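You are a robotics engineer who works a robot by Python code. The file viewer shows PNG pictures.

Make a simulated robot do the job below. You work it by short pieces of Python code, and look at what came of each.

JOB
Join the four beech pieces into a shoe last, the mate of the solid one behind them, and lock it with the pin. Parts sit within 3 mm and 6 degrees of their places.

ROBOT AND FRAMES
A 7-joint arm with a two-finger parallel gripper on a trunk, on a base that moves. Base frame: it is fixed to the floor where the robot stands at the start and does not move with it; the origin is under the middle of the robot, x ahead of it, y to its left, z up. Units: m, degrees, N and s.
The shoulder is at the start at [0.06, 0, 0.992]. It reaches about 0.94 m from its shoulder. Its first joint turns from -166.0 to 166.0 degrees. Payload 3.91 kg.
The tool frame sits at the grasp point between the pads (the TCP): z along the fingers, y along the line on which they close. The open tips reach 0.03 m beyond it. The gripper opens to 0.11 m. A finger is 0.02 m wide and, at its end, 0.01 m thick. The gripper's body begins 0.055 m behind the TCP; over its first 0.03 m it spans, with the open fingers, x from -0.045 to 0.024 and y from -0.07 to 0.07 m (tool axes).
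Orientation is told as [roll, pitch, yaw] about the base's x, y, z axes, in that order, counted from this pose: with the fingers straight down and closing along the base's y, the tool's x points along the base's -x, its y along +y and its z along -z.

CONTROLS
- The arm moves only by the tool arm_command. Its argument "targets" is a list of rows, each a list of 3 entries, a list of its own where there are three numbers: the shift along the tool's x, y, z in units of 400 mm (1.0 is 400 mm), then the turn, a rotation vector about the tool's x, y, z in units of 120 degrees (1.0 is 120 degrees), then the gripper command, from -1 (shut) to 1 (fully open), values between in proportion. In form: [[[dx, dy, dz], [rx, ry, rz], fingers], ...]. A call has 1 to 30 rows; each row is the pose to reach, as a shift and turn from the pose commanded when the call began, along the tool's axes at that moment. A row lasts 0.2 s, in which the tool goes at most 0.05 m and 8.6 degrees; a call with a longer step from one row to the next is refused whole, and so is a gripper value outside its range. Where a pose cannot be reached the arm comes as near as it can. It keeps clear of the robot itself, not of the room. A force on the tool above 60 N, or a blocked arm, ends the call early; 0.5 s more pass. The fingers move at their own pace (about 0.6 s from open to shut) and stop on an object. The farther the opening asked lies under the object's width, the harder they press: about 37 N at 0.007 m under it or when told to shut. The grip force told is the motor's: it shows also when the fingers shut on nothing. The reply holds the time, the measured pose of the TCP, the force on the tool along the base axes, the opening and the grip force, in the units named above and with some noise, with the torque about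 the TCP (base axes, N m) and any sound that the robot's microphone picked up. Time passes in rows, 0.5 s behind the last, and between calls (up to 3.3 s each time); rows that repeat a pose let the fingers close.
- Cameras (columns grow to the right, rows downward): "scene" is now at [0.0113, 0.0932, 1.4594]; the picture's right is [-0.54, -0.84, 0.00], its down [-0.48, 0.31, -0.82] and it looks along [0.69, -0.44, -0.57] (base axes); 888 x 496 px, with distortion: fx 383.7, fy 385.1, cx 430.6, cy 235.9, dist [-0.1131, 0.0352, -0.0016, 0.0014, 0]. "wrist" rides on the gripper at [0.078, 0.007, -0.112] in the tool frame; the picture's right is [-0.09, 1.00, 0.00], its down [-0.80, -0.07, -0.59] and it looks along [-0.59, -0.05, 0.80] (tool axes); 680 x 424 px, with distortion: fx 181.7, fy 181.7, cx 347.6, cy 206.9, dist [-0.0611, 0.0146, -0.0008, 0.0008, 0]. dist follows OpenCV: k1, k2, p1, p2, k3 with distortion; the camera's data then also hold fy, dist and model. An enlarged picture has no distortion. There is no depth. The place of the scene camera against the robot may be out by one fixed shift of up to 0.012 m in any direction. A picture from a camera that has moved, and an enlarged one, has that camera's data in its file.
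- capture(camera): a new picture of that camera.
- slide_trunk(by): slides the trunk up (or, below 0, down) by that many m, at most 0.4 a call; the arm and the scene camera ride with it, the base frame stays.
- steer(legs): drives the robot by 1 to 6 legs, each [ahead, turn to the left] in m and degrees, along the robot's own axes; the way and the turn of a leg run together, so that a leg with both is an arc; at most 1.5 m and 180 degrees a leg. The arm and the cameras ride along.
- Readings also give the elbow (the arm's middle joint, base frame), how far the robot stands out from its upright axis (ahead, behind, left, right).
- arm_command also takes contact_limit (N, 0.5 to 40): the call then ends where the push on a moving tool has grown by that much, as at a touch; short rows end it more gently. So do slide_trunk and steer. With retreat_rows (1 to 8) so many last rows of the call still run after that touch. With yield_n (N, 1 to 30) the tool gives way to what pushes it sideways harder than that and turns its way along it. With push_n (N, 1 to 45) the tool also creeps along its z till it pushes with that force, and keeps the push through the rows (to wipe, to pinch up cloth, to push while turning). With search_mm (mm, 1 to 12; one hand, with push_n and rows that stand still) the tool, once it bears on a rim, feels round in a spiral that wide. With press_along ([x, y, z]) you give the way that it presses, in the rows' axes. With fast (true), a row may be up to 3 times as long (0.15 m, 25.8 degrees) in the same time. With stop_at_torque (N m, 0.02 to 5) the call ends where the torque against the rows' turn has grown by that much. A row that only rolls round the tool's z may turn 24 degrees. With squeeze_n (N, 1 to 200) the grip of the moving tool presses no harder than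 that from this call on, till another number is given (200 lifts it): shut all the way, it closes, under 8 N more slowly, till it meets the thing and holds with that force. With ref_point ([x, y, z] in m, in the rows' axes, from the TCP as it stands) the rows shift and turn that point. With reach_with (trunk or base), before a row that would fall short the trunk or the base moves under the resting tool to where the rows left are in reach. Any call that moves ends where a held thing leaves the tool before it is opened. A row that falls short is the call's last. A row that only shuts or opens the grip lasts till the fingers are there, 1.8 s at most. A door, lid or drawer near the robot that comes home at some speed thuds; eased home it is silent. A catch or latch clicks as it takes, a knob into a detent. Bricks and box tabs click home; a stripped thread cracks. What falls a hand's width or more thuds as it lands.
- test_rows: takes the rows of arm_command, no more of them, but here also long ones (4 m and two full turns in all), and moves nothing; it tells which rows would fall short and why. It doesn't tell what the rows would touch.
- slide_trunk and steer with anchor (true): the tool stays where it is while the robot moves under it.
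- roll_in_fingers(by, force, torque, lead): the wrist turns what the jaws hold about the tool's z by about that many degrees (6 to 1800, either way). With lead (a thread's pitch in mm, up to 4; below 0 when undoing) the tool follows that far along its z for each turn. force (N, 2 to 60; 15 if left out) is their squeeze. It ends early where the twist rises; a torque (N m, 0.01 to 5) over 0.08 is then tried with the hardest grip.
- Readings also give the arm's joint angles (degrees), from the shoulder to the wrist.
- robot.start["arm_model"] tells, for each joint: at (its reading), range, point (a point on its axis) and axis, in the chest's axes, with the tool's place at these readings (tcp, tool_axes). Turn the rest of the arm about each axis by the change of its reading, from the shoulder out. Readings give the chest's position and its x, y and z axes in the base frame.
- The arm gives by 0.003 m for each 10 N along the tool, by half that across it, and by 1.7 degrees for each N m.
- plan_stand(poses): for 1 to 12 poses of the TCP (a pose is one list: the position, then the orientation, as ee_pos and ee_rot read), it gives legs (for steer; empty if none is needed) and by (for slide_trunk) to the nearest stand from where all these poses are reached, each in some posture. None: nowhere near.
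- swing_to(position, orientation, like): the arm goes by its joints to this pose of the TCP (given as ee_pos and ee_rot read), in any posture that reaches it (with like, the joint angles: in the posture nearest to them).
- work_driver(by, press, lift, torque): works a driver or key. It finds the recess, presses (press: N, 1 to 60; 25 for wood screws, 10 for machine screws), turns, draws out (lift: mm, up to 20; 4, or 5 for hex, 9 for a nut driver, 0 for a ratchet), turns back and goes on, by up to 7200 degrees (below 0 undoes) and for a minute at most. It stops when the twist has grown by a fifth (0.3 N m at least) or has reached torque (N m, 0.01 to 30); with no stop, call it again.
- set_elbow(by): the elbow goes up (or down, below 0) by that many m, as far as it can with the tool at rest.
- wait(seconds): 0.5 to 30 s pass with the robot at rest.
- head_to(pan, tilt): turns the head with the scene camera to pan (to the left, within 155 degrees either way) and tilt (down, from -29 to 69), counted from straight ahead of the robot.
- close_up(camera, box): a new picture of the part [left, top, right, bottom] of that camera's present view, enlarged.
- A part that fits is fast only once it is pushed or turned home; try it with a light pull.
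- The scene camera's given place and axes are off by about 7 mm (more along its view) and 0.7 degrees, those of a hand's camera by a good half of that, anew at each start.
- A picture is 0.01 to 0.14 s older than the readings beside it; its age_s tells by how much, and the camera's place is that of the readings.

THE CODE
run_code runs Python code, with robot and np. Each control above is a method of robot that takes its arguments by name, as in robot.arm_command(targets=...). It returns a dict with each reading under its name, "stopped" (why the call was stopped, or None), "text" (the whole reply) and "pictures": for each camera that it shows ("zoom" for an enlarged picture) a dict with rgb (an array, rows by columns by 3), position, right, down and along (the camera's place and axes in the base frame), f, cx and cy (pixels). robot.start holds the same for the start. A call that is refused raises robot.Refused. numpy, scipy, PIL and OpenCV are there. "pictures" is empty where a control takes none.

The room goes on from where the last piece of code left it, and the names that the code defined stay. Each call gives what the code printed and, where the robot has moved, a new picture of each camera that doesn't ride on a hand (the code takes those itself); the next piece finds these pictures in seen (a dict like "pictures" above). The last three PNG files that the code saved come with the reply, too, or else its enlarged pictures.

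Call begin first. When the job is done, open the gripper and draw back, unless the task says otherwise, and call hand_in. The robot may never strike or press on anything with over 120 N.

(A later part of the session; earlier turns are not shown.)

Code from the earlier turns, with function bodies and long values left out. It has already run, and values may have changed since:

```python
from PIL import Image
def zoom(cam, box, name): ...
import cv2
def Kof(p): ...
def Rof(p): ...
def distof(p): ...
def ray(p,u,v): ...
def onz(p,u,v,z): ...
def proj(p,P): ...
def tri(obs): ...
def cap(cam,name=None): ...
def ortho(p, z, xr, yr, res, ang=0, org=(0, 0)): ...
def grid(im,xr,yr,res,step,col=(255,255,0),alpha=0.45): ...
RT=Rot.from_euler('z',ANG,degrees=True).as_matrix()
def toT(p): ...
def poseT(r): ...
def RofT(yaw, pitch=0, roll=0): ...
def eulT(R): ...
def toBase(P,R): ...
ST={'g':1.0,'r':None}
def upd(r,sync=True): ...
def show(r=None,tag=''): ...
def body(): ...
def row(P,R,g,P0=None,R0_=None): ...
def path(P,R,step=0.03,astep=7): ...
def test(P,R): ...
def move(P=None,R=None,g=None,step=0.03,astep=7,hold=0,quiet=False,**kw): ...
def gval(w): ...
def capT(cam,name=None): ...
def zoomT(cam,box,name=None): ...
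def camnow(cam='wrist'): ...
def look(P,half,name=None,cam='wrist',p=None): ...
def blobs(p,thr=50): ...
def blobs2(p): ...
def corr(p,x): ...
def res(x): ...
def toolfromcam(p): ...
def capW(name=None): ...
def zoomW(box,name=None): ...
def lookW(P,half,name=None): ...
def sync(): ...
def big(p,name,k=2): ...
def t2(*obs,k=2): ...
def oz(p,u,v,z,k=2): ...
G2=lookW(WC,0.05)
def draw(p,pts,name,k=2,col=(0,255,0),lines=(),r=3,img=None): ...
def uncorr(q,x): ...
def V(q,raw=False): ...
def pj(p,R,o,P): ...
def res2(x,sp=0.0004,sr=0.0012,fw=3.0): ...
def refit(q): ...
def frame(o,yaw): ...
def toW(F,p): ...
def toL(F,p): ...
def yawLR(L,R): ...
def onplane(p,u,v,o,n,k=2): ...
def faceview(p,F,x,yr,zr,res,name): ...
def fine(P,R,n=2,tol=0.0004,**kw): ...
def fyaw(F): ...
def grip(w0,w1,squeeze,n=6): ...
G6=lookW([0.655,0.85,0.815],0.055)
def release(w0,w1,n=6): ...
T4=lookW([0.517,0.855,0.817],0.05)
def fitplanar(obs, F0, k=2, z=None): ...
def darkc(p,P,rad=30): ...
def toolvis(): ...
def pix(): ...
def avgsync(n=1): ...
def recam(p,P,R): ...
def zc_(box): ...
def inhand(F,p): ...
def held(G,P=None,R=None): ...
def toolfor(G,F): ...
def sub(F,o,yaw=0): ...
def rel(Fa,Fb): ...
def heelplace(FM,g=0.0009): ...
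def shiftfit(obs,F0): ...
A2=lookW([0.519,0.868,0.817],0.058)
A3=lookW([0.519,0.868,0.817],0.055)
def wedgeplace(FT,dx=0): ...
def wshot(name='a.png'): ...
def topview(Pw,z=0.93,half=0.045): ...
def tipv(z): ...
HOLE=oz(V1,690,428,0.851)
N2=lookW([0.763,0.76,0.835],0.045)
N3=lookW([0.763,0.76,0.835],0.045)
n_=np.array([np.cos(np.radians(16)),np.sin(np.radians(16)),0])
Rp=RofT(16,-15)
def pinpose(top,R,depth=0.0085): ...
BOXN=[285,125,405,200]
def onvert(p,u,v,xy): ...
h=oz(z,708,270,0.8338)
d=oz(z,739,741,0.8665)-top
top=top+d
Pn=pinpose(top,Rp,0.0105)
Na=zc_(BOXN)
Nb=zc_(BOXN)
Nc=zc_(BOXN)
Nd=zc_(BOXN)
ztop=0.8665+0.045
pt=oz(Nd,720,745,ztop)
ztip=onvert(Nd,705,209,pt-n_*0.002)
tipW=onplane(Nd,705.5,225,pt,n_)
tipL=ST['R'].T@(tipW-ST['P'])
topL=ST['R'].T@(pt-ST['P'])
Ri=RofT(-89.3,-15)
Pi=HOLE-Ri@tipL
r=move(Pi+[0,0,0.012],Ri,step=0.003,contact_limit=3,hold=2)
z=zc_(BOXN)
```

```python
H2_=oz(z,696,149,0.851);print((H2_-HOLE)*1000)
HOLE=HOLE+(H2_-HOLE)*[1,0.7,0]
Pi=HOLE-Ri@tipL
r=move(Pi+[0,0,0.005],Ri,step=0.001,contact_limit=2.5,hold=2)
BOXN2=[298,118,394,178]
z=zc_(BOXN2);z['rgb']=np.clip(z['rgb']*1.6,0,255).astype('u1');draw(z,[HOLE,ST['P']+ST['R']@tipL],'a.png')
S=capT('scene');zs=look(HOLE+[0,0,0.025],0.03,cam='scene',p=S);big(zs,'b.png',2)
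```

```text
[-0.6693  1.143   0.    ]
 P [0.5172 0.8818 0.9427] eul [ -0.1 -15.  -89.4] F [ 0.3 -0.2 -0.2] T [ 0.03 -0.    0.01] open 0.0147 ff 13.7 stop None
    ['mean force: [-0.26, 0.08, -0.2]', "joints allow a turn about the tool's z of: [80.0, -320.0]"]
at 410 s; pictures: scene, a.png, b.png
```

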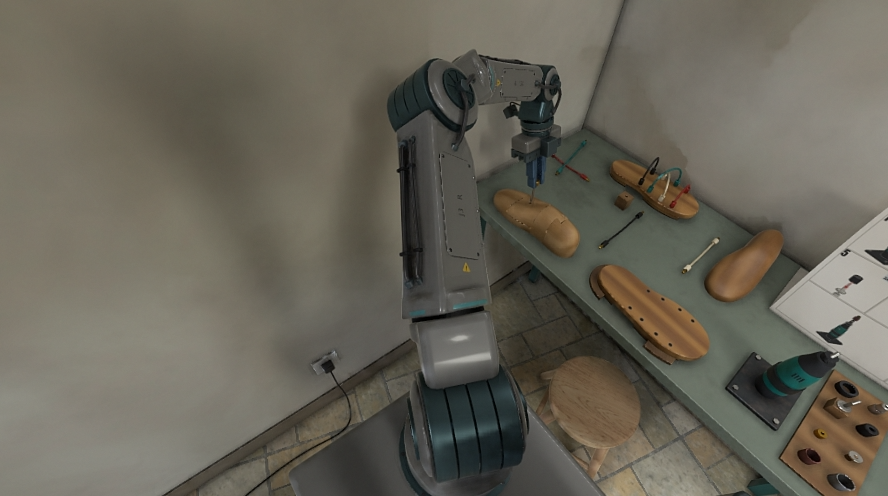

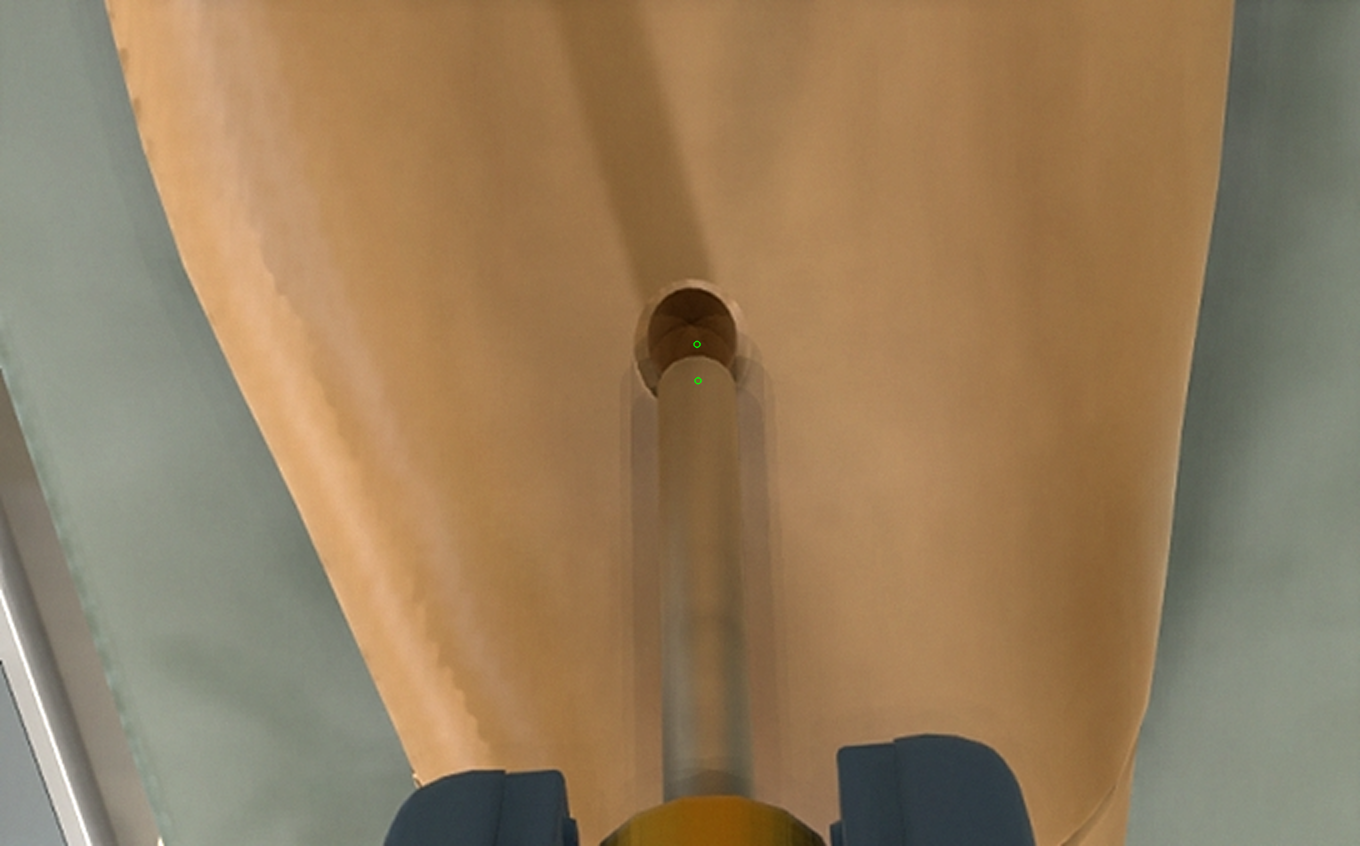

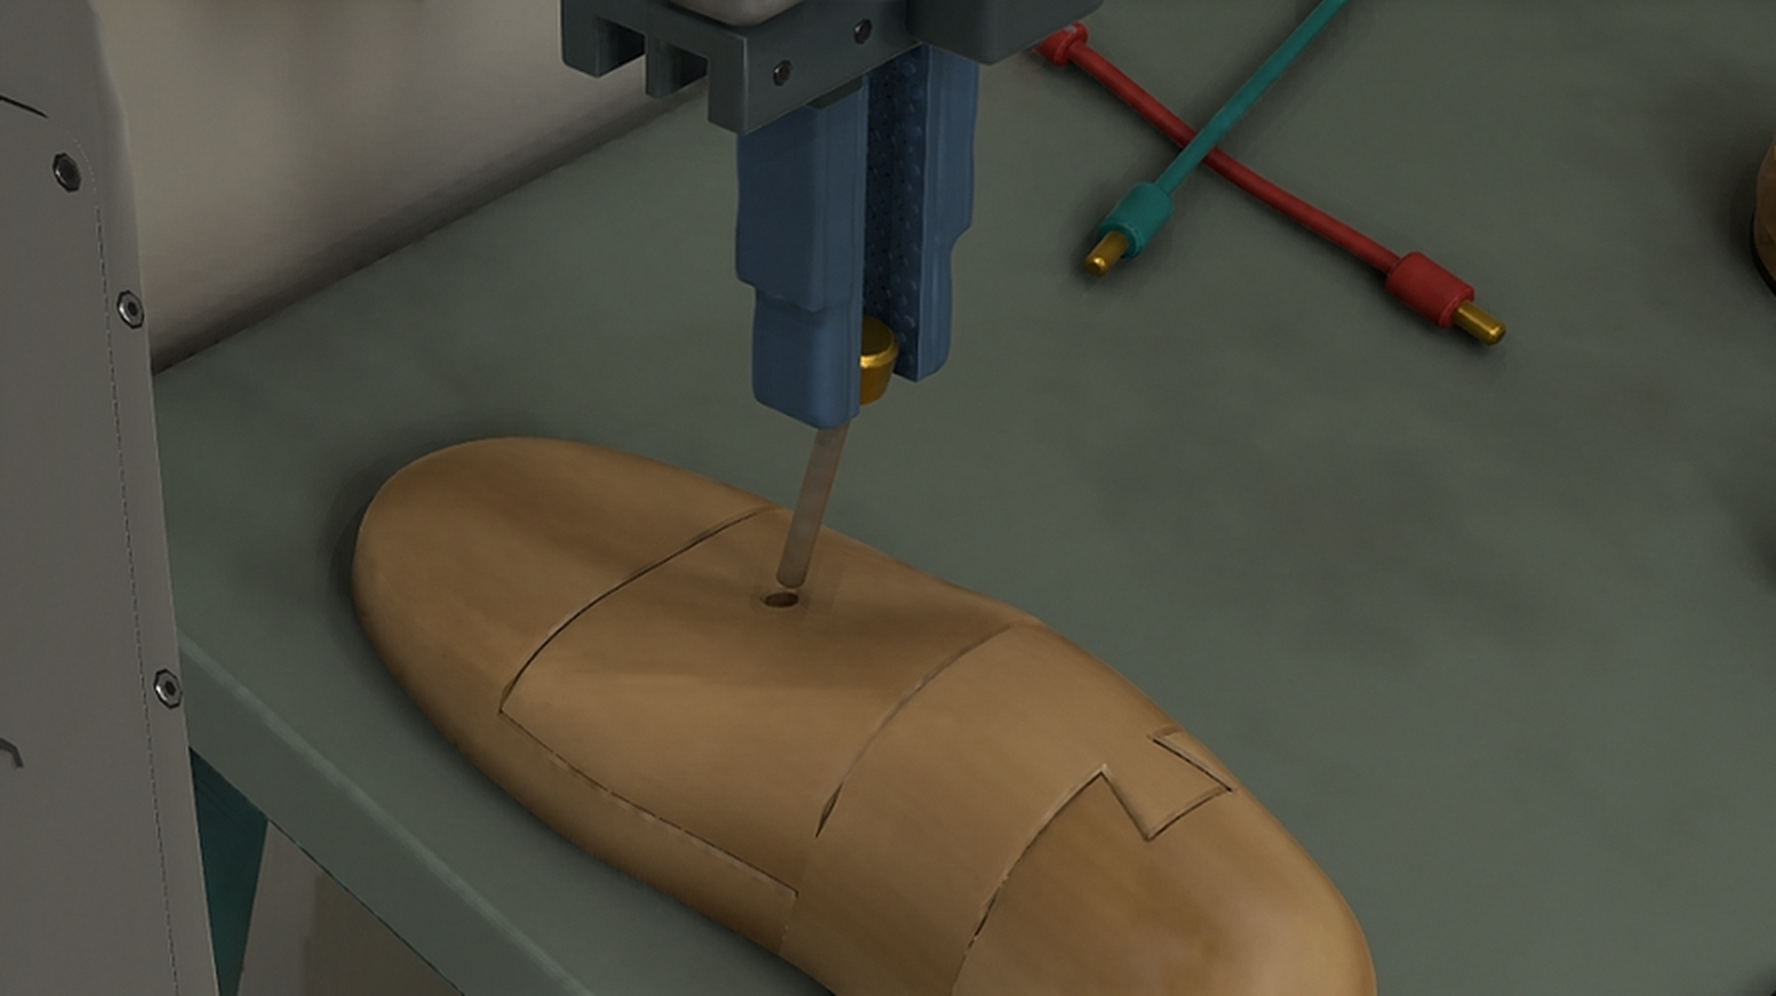

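```python
hp=oz(zs,781.5,600,0.851);uv=(proj(zs,[hp,hp+[0,0,0.045]])+.5)*2-.5;print('vertical slope',(uv[1,0]-uv[0,0])/(uv[0,1]-uv[1,1]),'pin',(833-790)/(578-430))
HOLE=HOLE+np.array([-0.0003,0.0004,0]);Pi=HOLE-Ri@tipL
move(Pi+[0,0,0.004],Ri,quiet=True,hold=1)
r=move(Pi+[0,0,-0.010],Ri,step=0.0007,contact_limit=2.5,hold=2)
z=zc_(BOXN2);z['rgb']=np.clip(z['rgb']*1.6,0,255).astype('u1');big(z,'a.png')
zs=look(HOLE+[0,0,0.02],0.03,cam='scene',p=S);big(zs,'b.png',1)
```

```text
vertical slope 0.2829775254317873 pin 0.2905405405405405
 P [0.5162 0.8829 0.9279] eul [ -0.1 -15.  -89.4] F [-0.1  0.1 -1.2] T [-0.03  0.01  0.  ] open 0.0147 ff 14.5 stop None
    ['mean force: [-0.21, 0.22, 0.23]', "joints allow a turn about the tool's z of: [80.0, -320.0]"]
at 415 s; pictures: scene, a.png, b.png
```

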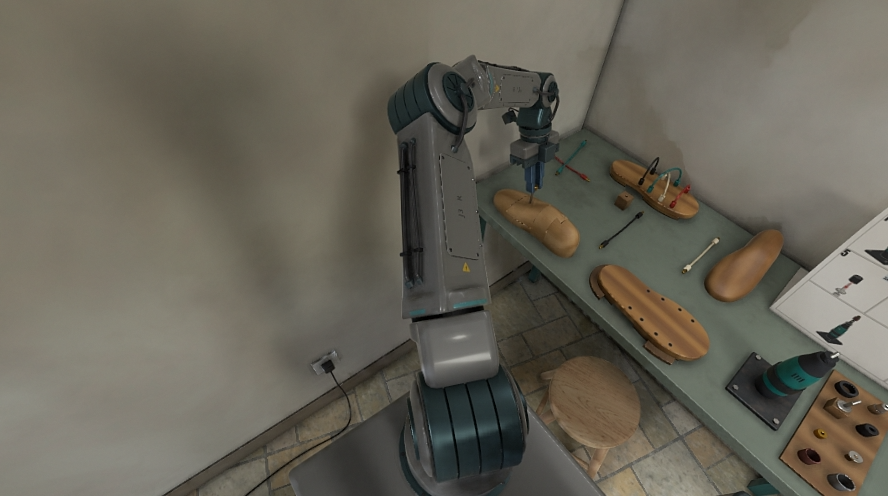

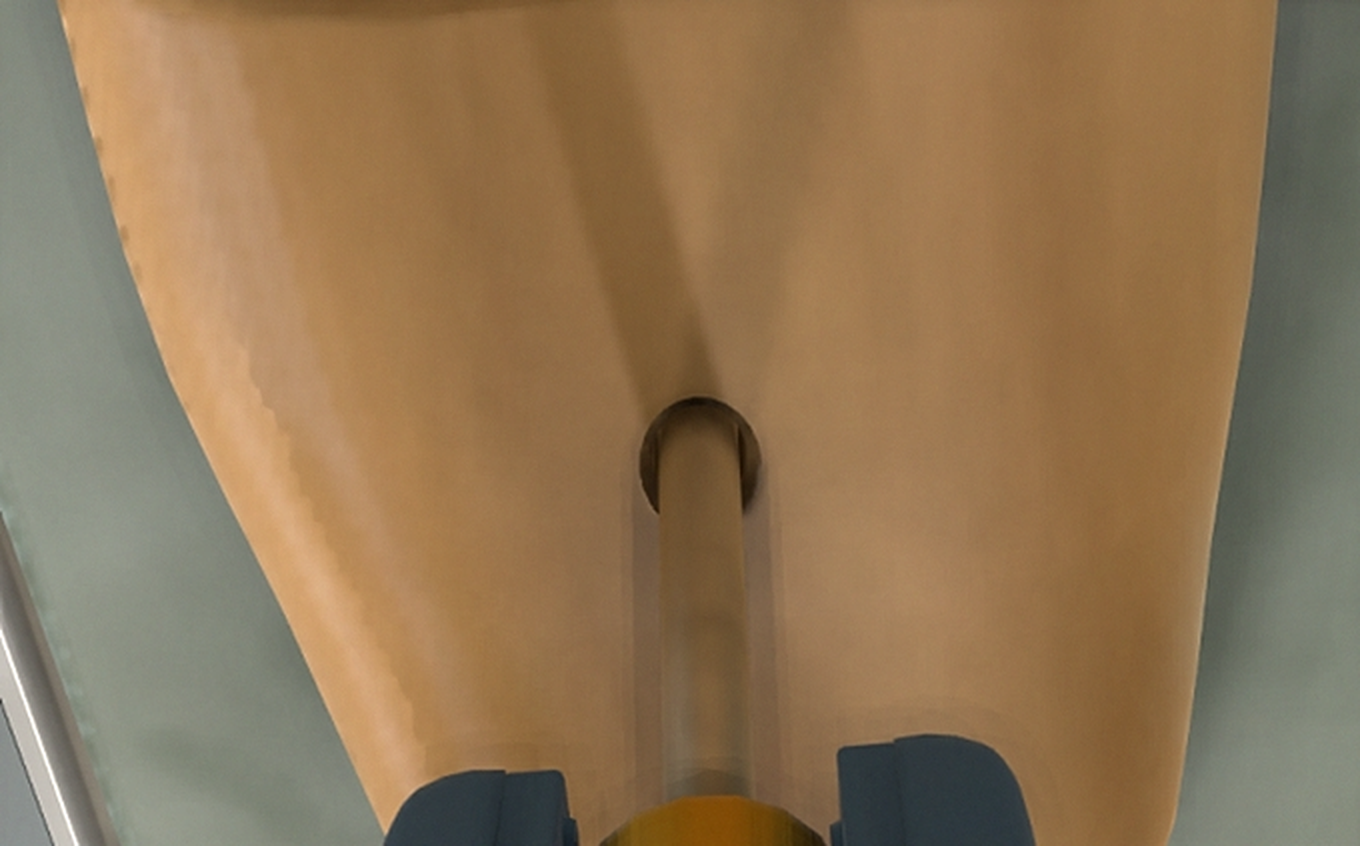

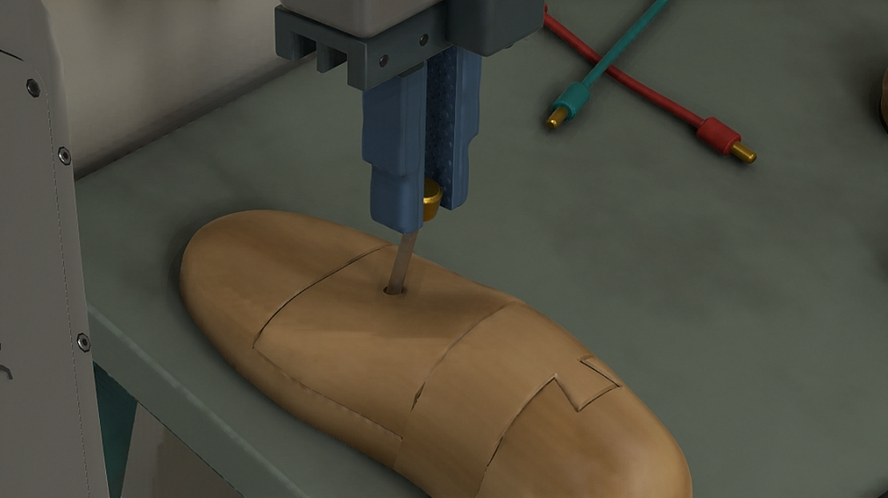

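```python
r=move(Pi+[0,0,-0.027],Ri,step=0.0015,contact_limit=3,hold=2)
if not r['stopped']: r=move(Pi+[0,0,-0.042],Ri,step=0.0008,contact_limit=3,hold=2)
if not r['stopped']: r=move(Pi+[0,0,-0.056],Ri,step=0.0008,contact_limit=3,hold=2)
z=zc_(BOXN);z['rgb']=np.clip(z['rgb']*1.5,0,255).astype('u1');big(z,'a.png')
pz=zoomW(BOXN);print('depth',Pi[2]-ST['mP'][2],'pin top',(pz['tP']+pz['tR']@topL),ST['mP']+ST['mR']@topL)
zs=look(HOLE+[0,0,0.01],0.03,cam='scene',p=S);big(zs,'b.png',2)
```

```text
P [0.5166 0.8829 0.9116] eul [ -0.1 -15.  -89.4] F [-0.8  0.3  0. ] T [0.01 0.02 0.  ] open 0.0147 ff 14.2 stop None
    ['mean force: [0.12, -0.3, -0.56]', "joints allow a turn about the tool's z of: [80.0, -320.0]"]
 P [0.5163 0.8836 0.8956] eul [ -0.1 -15.  -89.4] F [-0.3  0.1  0.2] T [ 0.02 -0.02 -0.04] open 0.0147 ff 14.6 stop None
    ['mean force: [0.25, 0.55, -0.38]', "joints allow a turn about the tool's z of: [80.0, -320.0]"]
!! err 0.0073 P [0.5161 0.8841 0.8881] eul [ -0.1 -15.  -89.4] F [ 0.1 -0.3 -0.4] T [-0.02 -0.02 -0.03] open 0.0147 ff 14.6 stop stopped in row 11: the force on the tool changed by as much as was asked; the commanded pose now lies on the row's line, as far along as the tool got
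    ["joints allow a turn about the tool's z of: [80.0, -320.0]", "stopped in row 11: the force on the tool changed by as much as was asked; the commanded pose now lies on the row's line, as far along as the tool got"]
depth 0.048706987556587644 pin top [0.5157 0.8774 0.87  ] [0.5161 0.8769 0.8696]
at 425 s; pictures: scene, a.png, b.png
```

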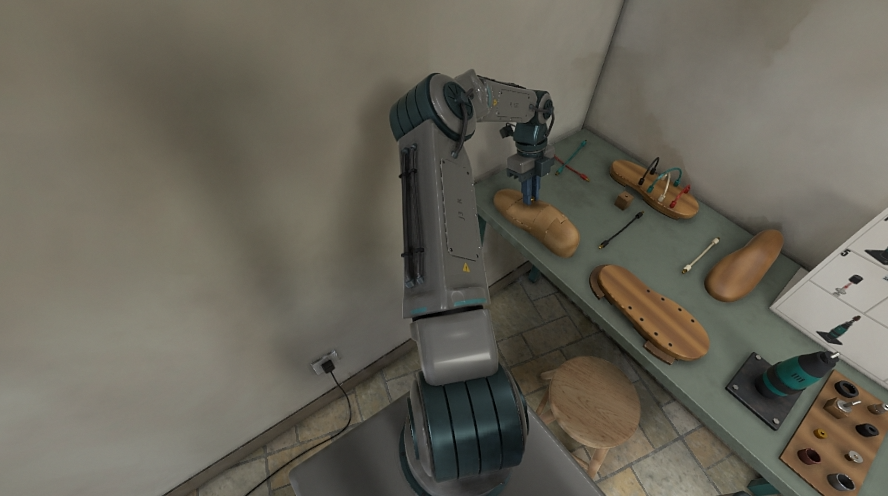

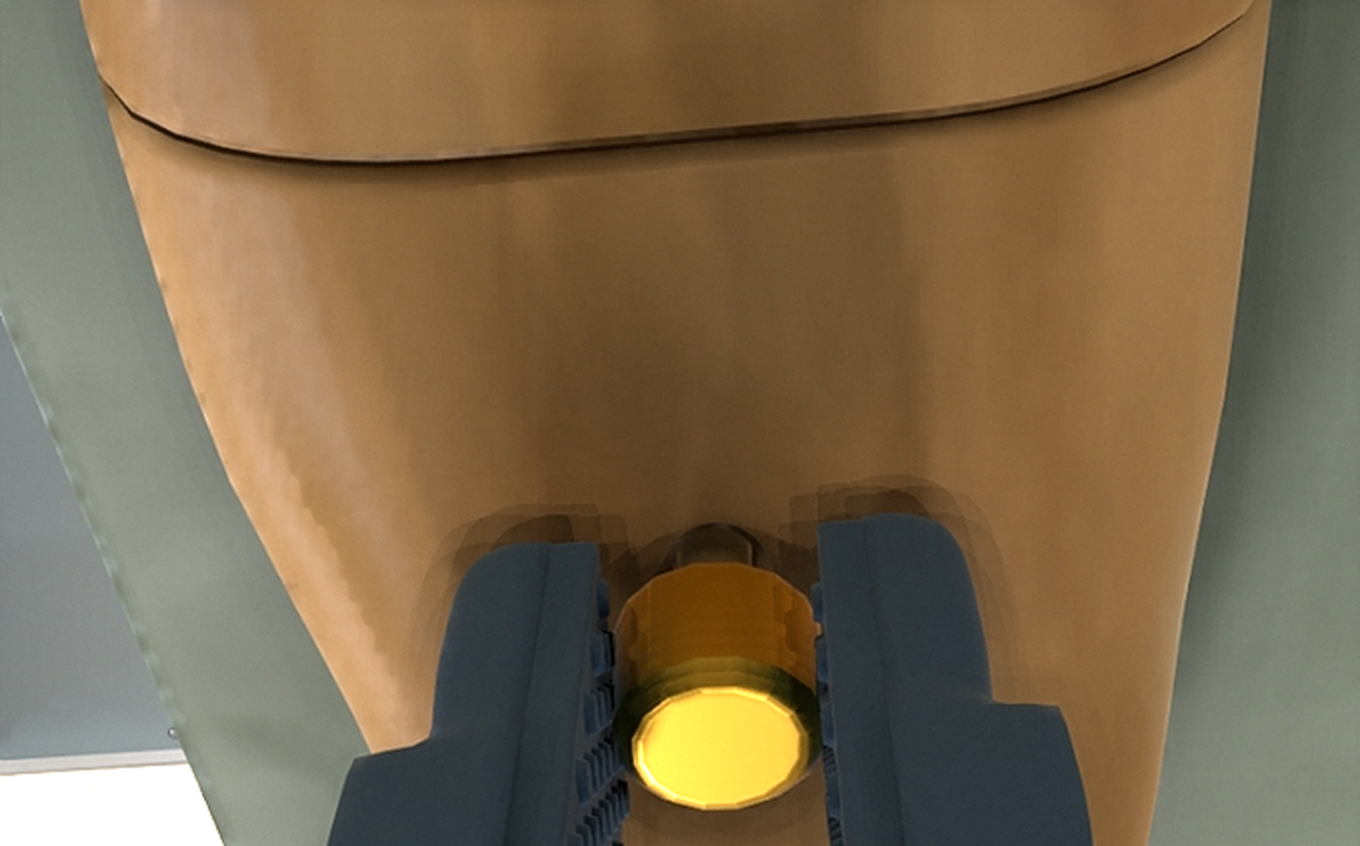

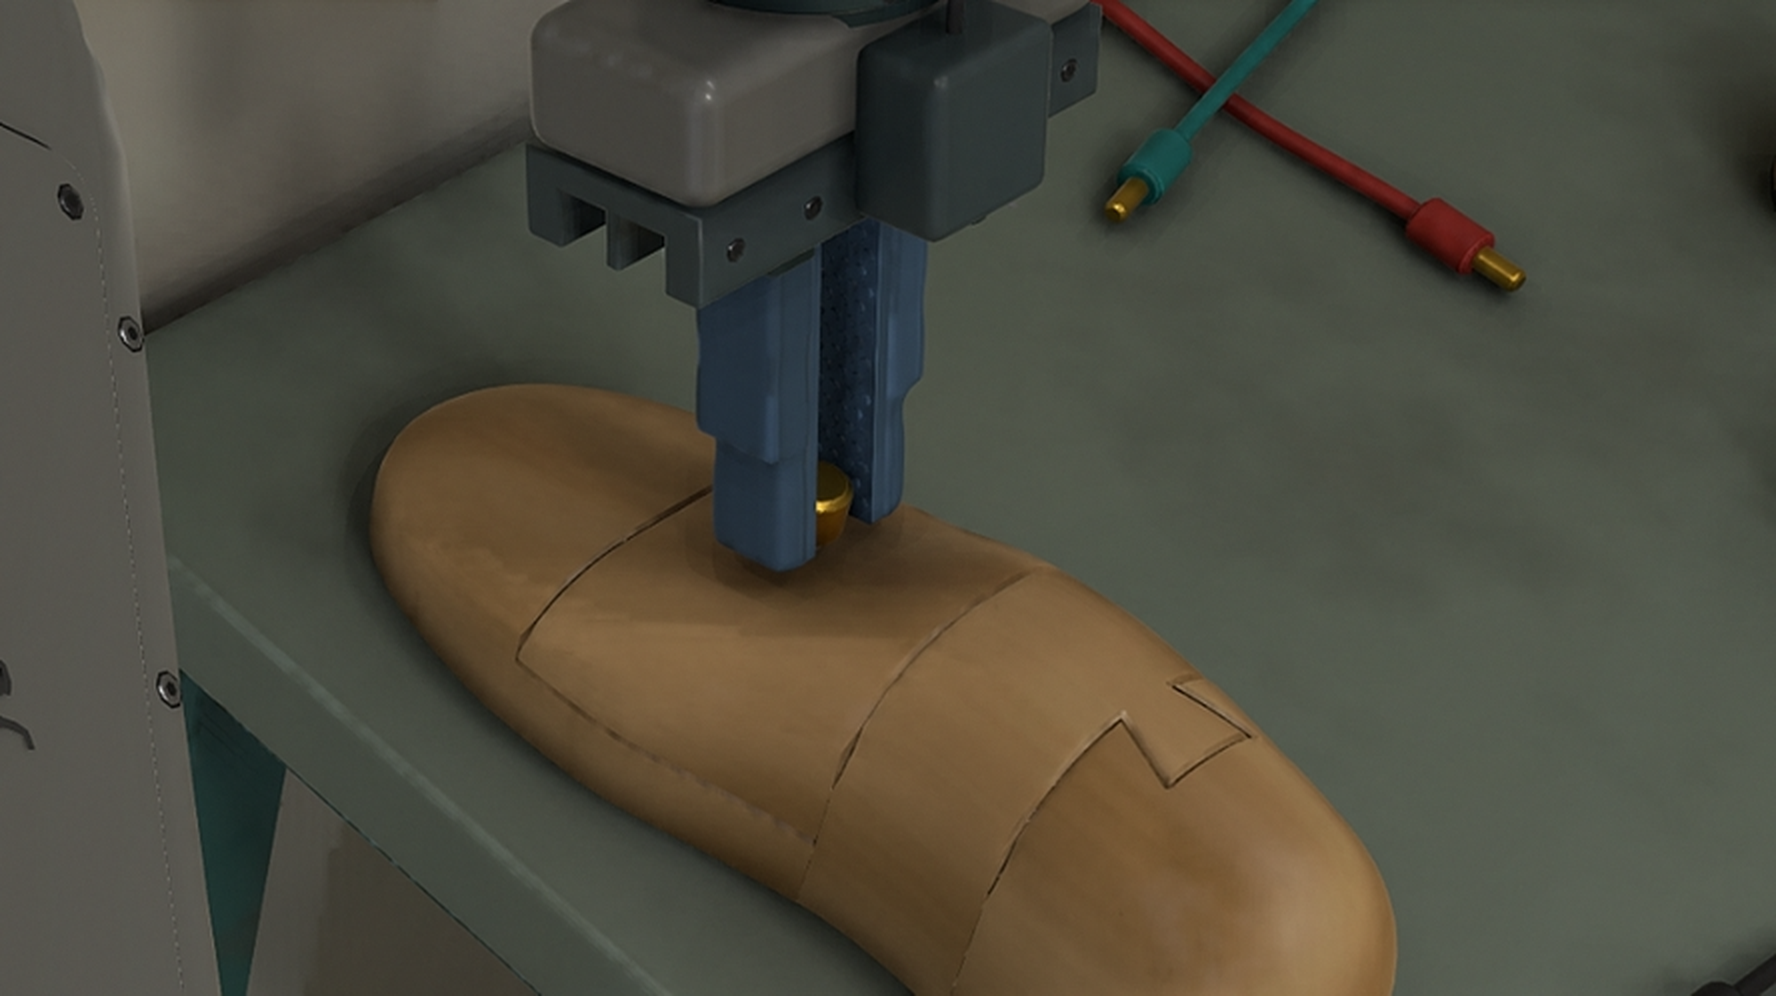

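```python
P1=ST['P'].copy();ims=[zoomW(BOXN)]
for dz in (0.001,0.002,0.003,0.004,0.005):
    r=move(P1-[0,0,dz],ST['R'],step=0.0005,hold=3,quiet=True)
    mf=RT.T@np.array(r['mean force']);print(dz,ST['mP'],mf.round(1),r['opening'],[l for l in r['text'].split('\n') if 'sound' in l or 'click' in l]);ims.append(zoomW(BOXN))
    if r['stopped'] or mf[2]>12: break
r=move(P1+[0,0,0.0],ST['R'],step=0.001,hold=3);ims.append(zoomW(BOXN))
f=lambda q:np.clip(q['rgb'][170:420,220:500]*1.6,0,255).astype('u1')
big(np.hstack([f(ims[0]),f(ims[-2]),f(ims[-1])]),'a.png',2)
```

```text
0.001 [0.5162 0.8842 0.888 ] [-0.  -0.1  2.4] 0.0147 []
0.002 [0.5162 0.8842 0.888 ] [-0.6 -0.   4.6] 0.0147 []
0.003 [0.5162 0.8843 0.888 ] [-0.8 -0.2  6.7] 0.0147 []
0.004 [0.5164 0.8843 0.888 ] [-0.4  0.2  8.7] 0.0147 []
0.005 [0.5166 0.8844 0.8879] [-0.5 -0.3 10.8] 0.0147 []
 P [0.5171 0.8839 0.8883] eul [ -0.1 -15.  -89.4] F [-0.7 -0.7  0.2] T [0.02 0.03 0.01] open 0.0147 ff 14.0 stop None
    ['mean force: [-0.25, 0.23, 0.4]', "joints allow a turn about the tool's z of: [80.0, -320.0]"]
at 432 s; pictures: scene, a.png
```

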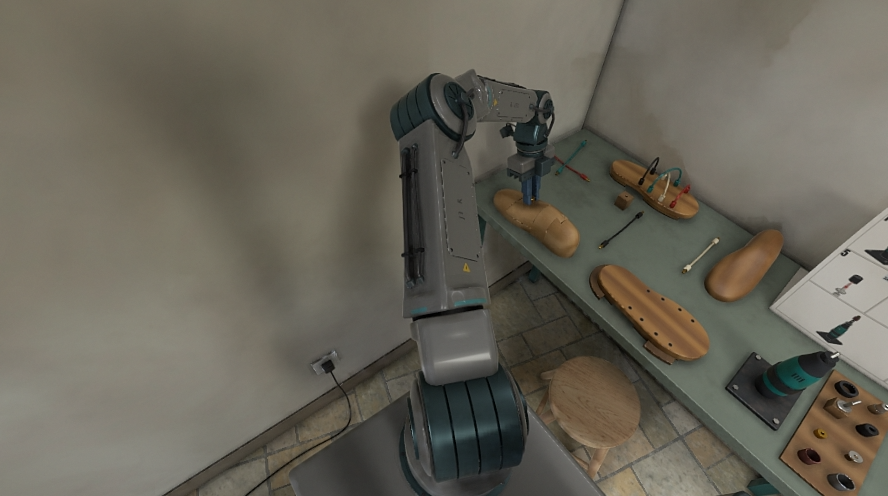

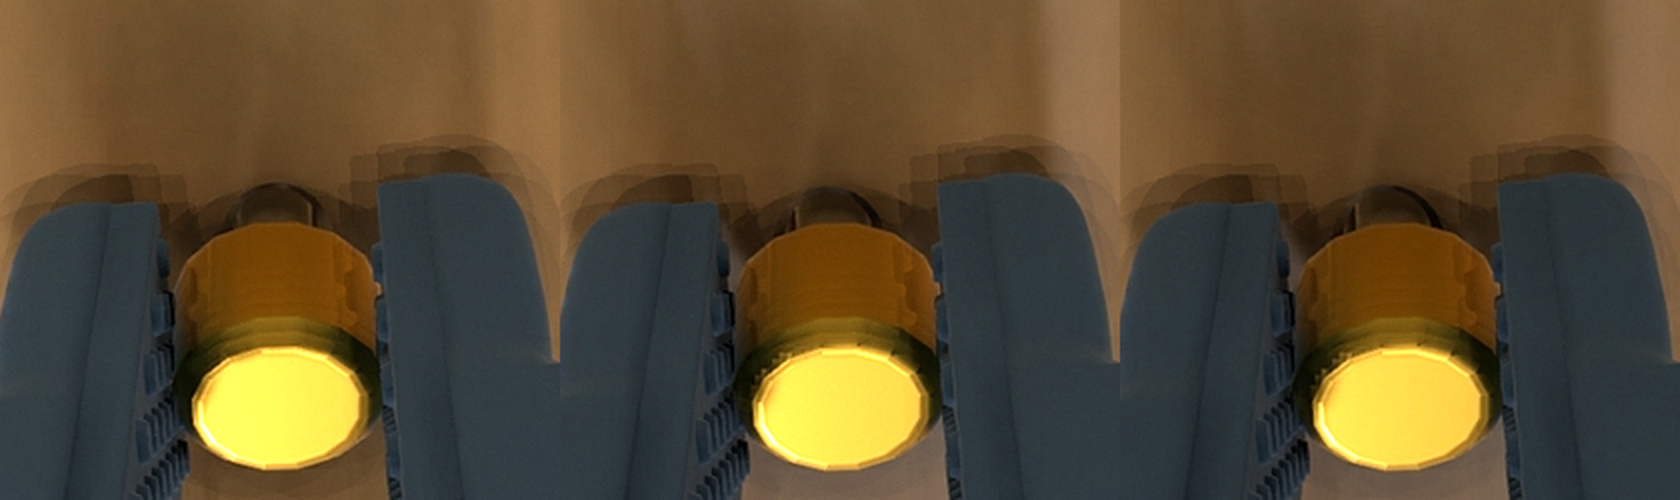

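```python
a0=zoomW(BOXN)
release(0.015,0.04,n=6)
a1=zoomW(BOXN)
move(ST['P']+[0,0,0.04],step=0.008,quiet=True)
zs=look(HOLE+[0,0,0.0],0.03,cam='scene',p=S);big(zs,'b.png',2)
big(np.hstack([f(a0),f(a1)]),'a.png',2)
move([0.53,0.86,0.96],RofT(-45,-10),quiet=True,g=gval(0.09))
Rs_=RofT(0,-35)
move([0.50,0.87,0.94],RofT(0,-20),quiet=True)
print(test([0.475,0.87,0.905],Rs_))
move([0.475,0.87,0.905],Rs_,step=0.01,astep=4,contact_limit=4,hold=2);body()
U1=lookW(HOLE+[0,0,0.005],0.022);U1['rgb']=np.clip(U1['rgb']*1.3,0,255).astype('u1');big(U1['rgb'][::-1,::-1],'c.png');print(U1['position'])
```

```text
P [0.5172 0.8838 0.888 ] eul [ -0.1 -15.  -89.4] F [-0.3  0.3  0.3] T [-0.02 -0.02  0.01] open 0.04 ff 0.1 stop None
    ['mean force: [-0.03, 0.01, -0.09]', "joints allow a turn about the tool's z of: [80.0, -320.0]"]
every row is in reach
 P [0.4752 0.8691 0.9047] eul [ -0.3 -35.2   0.4] F [ 0.5 -0.2  0.5] T [ 0.   -0.02  0.01] open 0.0897 ff 0.1 stop None
    ['mean force: [0.12, 0.18, -0.04]', "joints allow a turn about the tool's z of: [190.0, -290.0]"]
base [0.0229 0.486  1.0725] head 89.8 joints [13.1, 44.7, -41.8, 113.6, 15.8, 6.0, 34.7] elbow [0.1145 0.8163 1.3247] trunk [-0.519, 0.091]
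[0.3524 0.8759 0.9501]
at 442 s; pictures: scene, b.png, a.png, c.png
```

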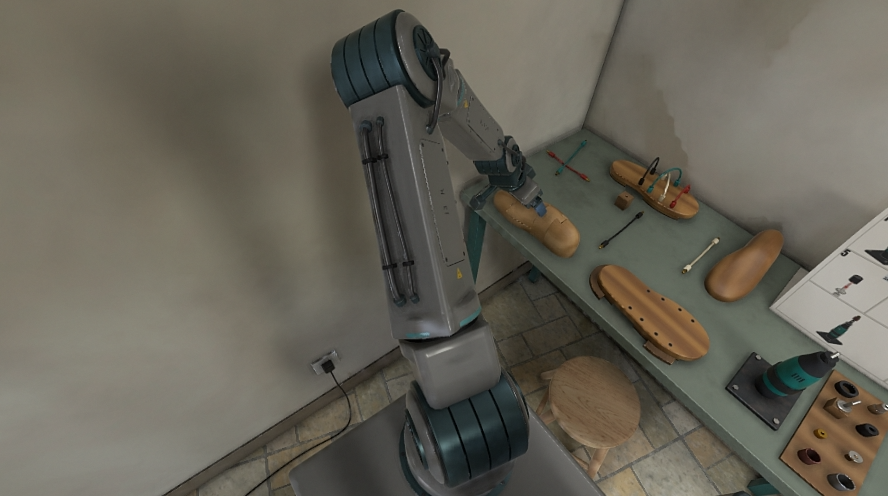

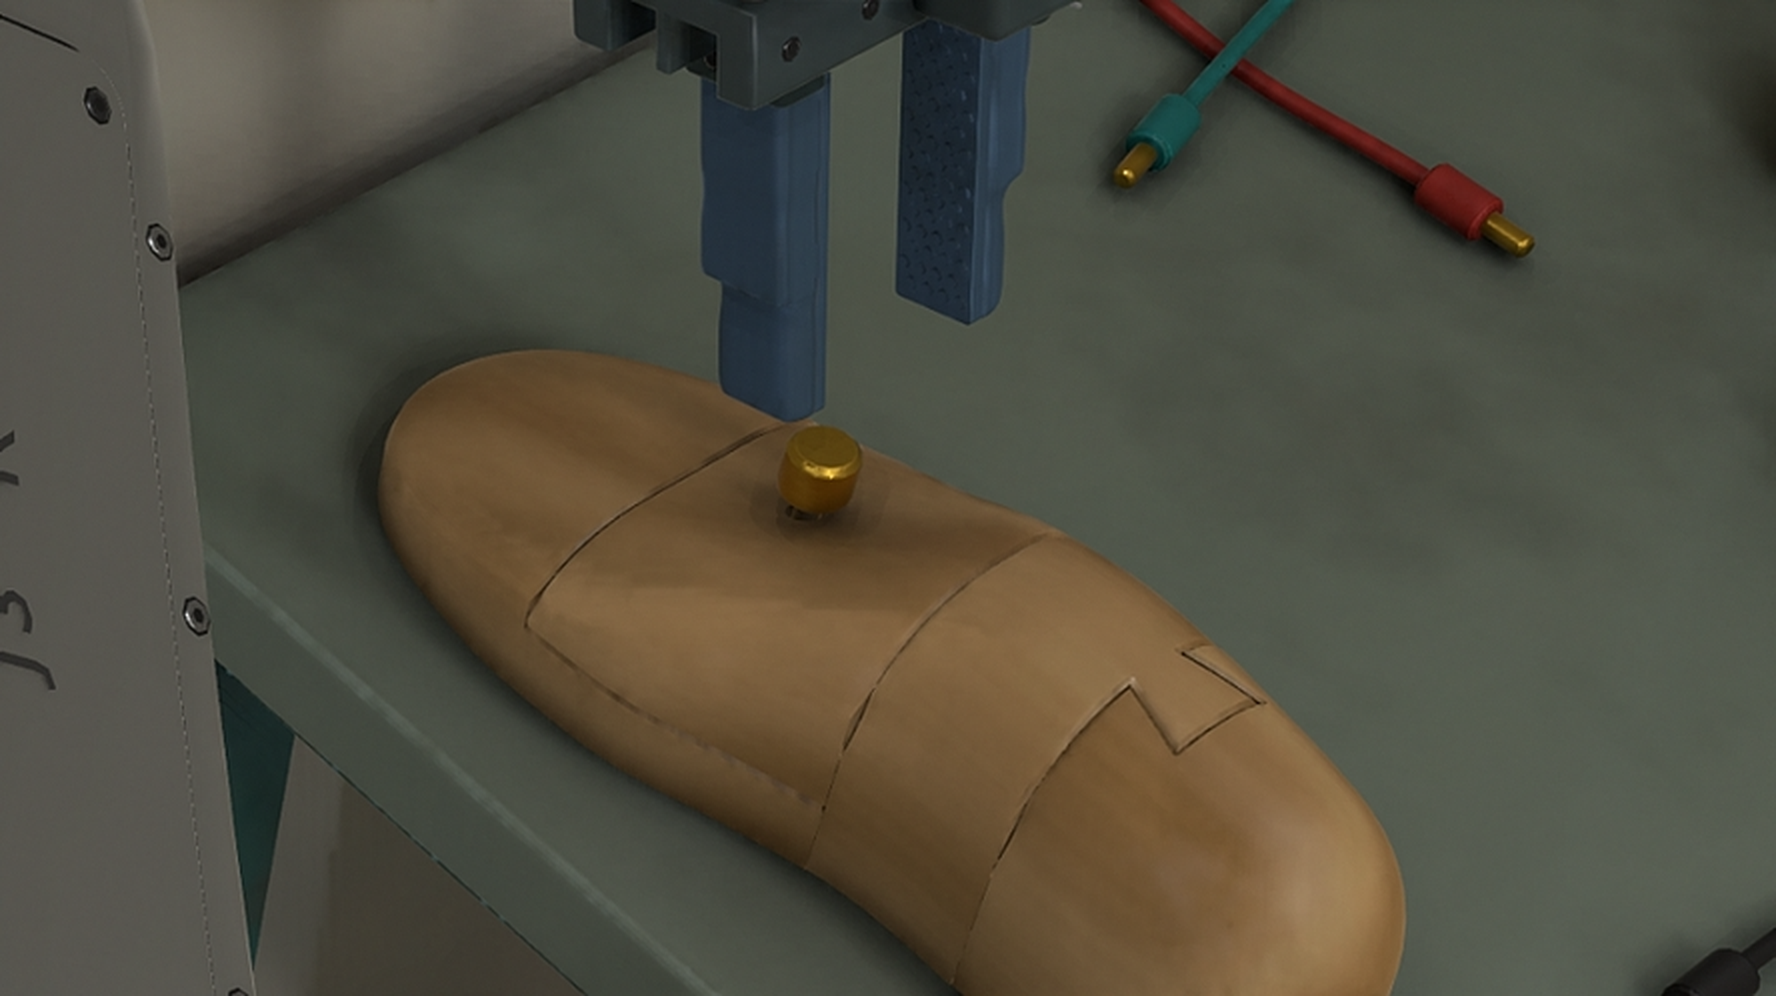

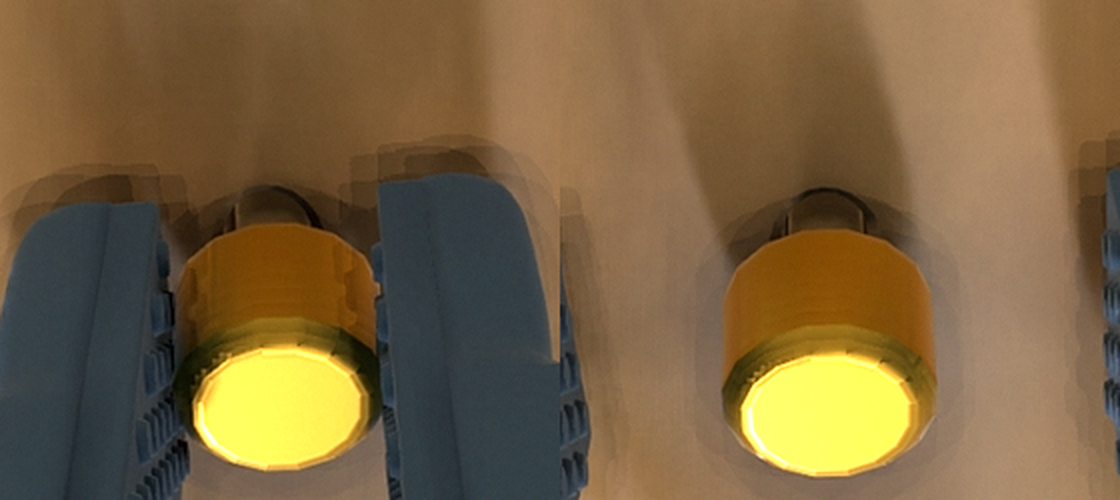

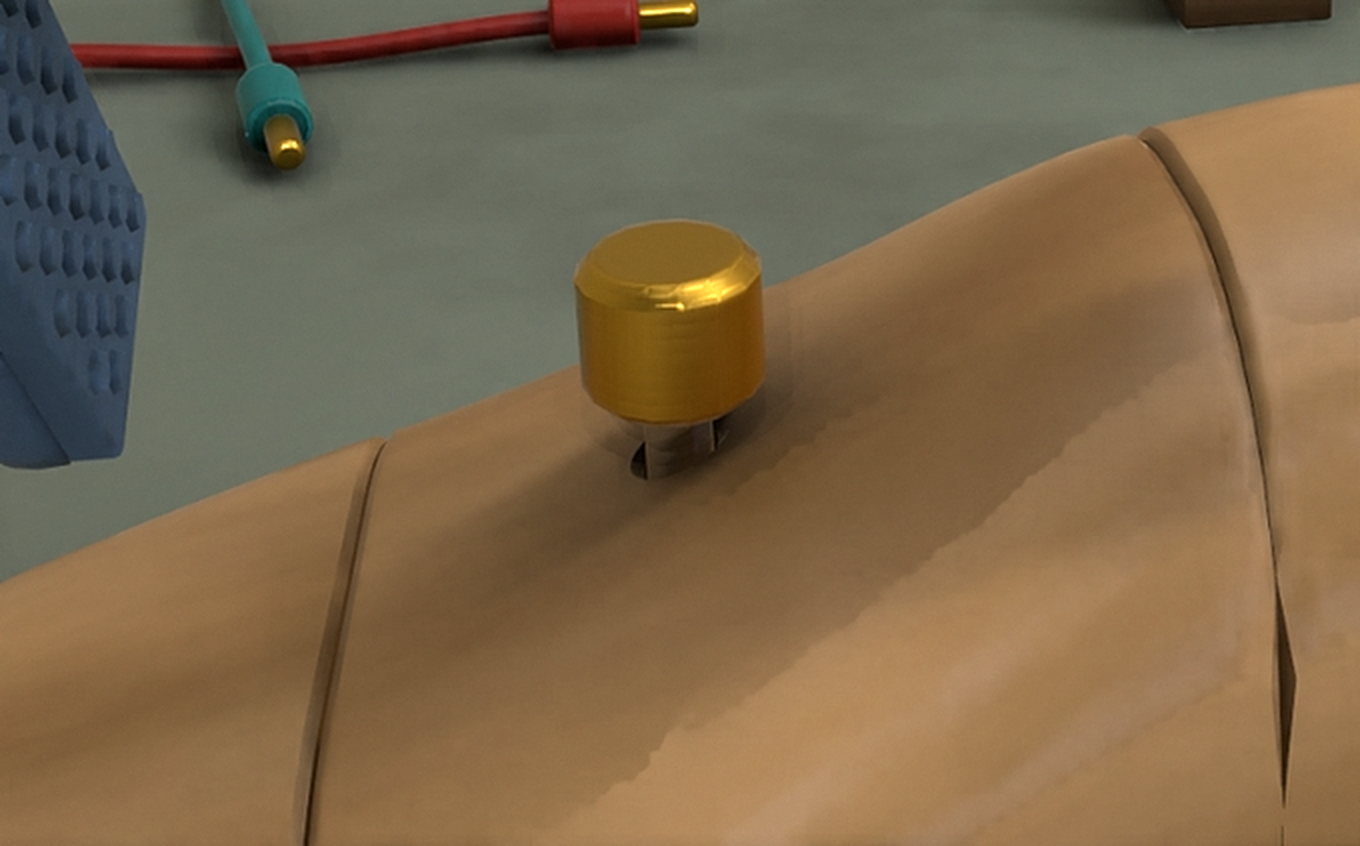

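```python
def crop(p,c,h=30,k=10,g=2.5):
    u,v=int(c[0]/2),int(c[1]/2);im=p['rgb'][v-h:v+h,u-h:u+h]
    return cv2.resize(np.clip(im.astype(float)*g,0,255).astype('u1'),None,fx=k,fy=k,interpolation=cv2.INTER_CUBIC),(u-h,v-h)
for nm,p,c in (('A2',A2,(662,380)),('T4',T4,(664,232)),('A3',A3,(653,373)),('G2',G2,(596,538)),('G6',G6,(678,347))):
    u,v=int(c[0]/2),int(c[1]/2);print(nm,p['rgb'][v-2:v+3,u-3:u+4].reshape(-1,3).mean(0).round(1))
im,(u0,v0)=crop(A3,(650,392),h=30,k=12,g=2.0)
hc=oz(A3,650,392,0.820)
th=np.linspace(0,2*np.pi,60)
for zz,rr,col in ((0.820,0.0044,(0,255,0)),(0.819,0.0034,(0,255,255)),(0.804,0.0034,(255,0,0)),(0.800,0.0034,(0,120,255))):
    uv=proj(A3,np.c_[hc[0]+rr*np.cos(th),hc[1]+rr*np.sin(th),np.full(60,zz)])
    for a in uv[::2]: cv2.circle(im,(int((a[0]-u0+.5)*12),int((a[1]-v0+.5)*12)),2,col,-1)
im2,(u0,v0)=crop(G6,(676,374),h=30,k=12,g=2.0)
hc=oz(G6,676,371,0.8306)
for zz,rr,col in ((0.8306,0.0034,(0,255,255)),(0.804,0.0034,(255,0,0)),(0.800,0.0034,(0,120,255))):
    uv=proj(G6,np.c_[hc[0]+rr*np.cos(th),hc[1]+rr*np.sin(th),np.full(60,zz)])
    for a in uv[::2]: cv2.circle(im2,(int((a[0]-u0+.5)*12),int((a[1]-v0+.5)*12)),2,col,-1)
Image.fromarray(np.hstack([im,im2])).save('a.png')
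```

```text
A2 [11.1  5.2  2.2]
T4 [11.5  5.8  1.7]
A3 [11.2  5.3  1.4]
G2 [5.2 3.7 1.5]
G6 [4.6 4.7 1.9]
at 442 s; pictures: a.png
```

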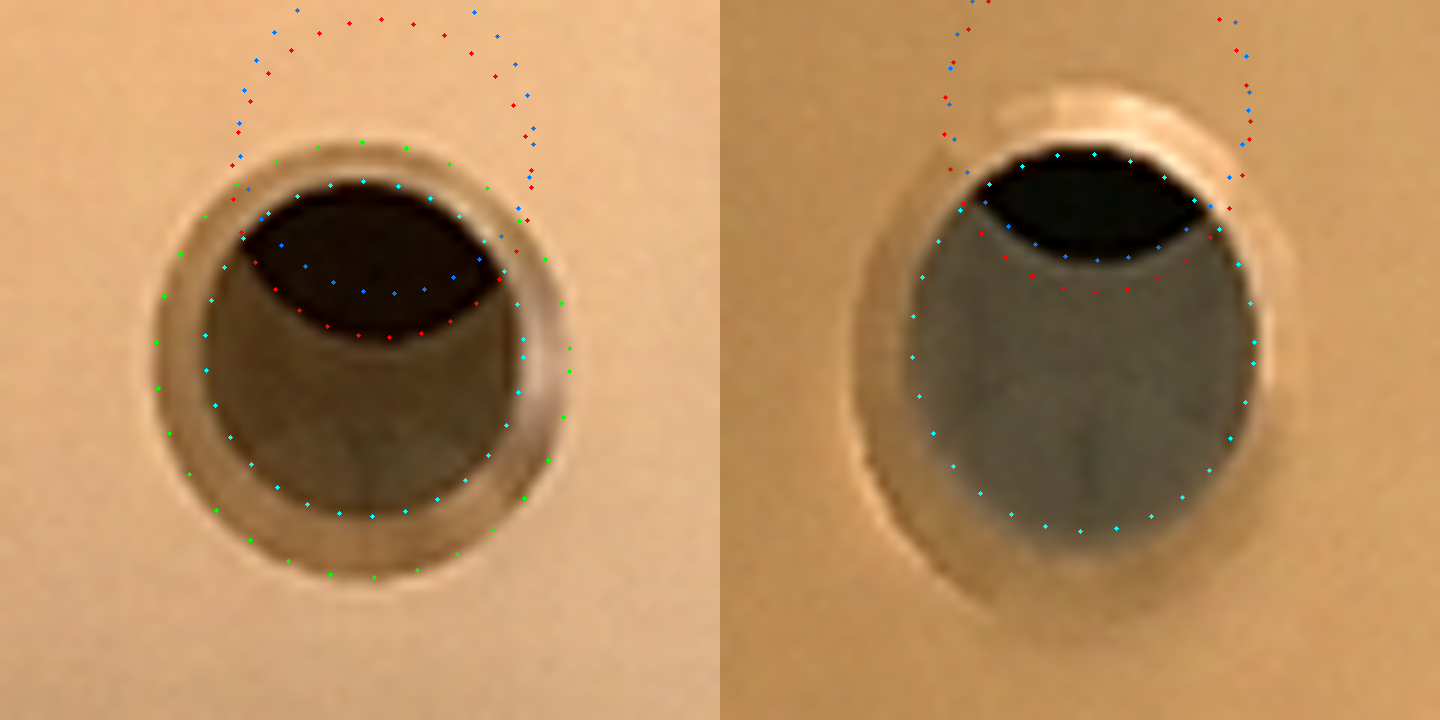

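```python
move([0.46,0.85,0.96],RofT(0,-30),step=0.012,astep=4,g=1.0,hold=2)
U2=lookW([0.518,0.845,0.83],0.085);U2['rgb']=np.clip(U2['rgb']*1.3,0,255).astype('u1');big(U2['rgb'][::-1,::-1],'a.png')
move([0.57,0.84,1.02],RofT(0,0),step=0.02,astep=5,hold=2);body()
U3=lookW([0.518,0.845,0.84],0.085);U3['rgb']=np.clip(U3['rgb']*1.3,0,255).astype('u1');big(U3['rgb'][::-1,::-1],'b.png')
```

```text
P [0.4591 0.8484 0.9597] eul [ -0.2 -29.9   0.4] F [0.5 0.8 0. ] T [ 0.02 -0.02 -0.01] open 0.1096 ff 0.1 stop None
    ['mean force: [0.21, 0.13, 0.39]', "joints allow a turn about the tool's z of: [190.0, -270.0]"]
 P [0.5685 0.8405 1.0179] eul [0.  0.  0.1] F [-0.6 -0.8 -0.2] T [-0.03  0.04  0.04] open 0.1096 ff 0.1 stop None
    ['mean force: [0.04, 0.03, 0.65]', "joints allow a turn about the tool's z of: [170.0, -220.0]"]
base [0.0231 0.4859 1.0725] head 89.8 joints [45.6, 45.0, -28.2, 71.3, 20.9, 68.8, 15.4] elbow [0.2447 0.7332 1.3156] trunk [-0.519, 0.091]
at 446 s; pictures: scene, a.png, b.png
```

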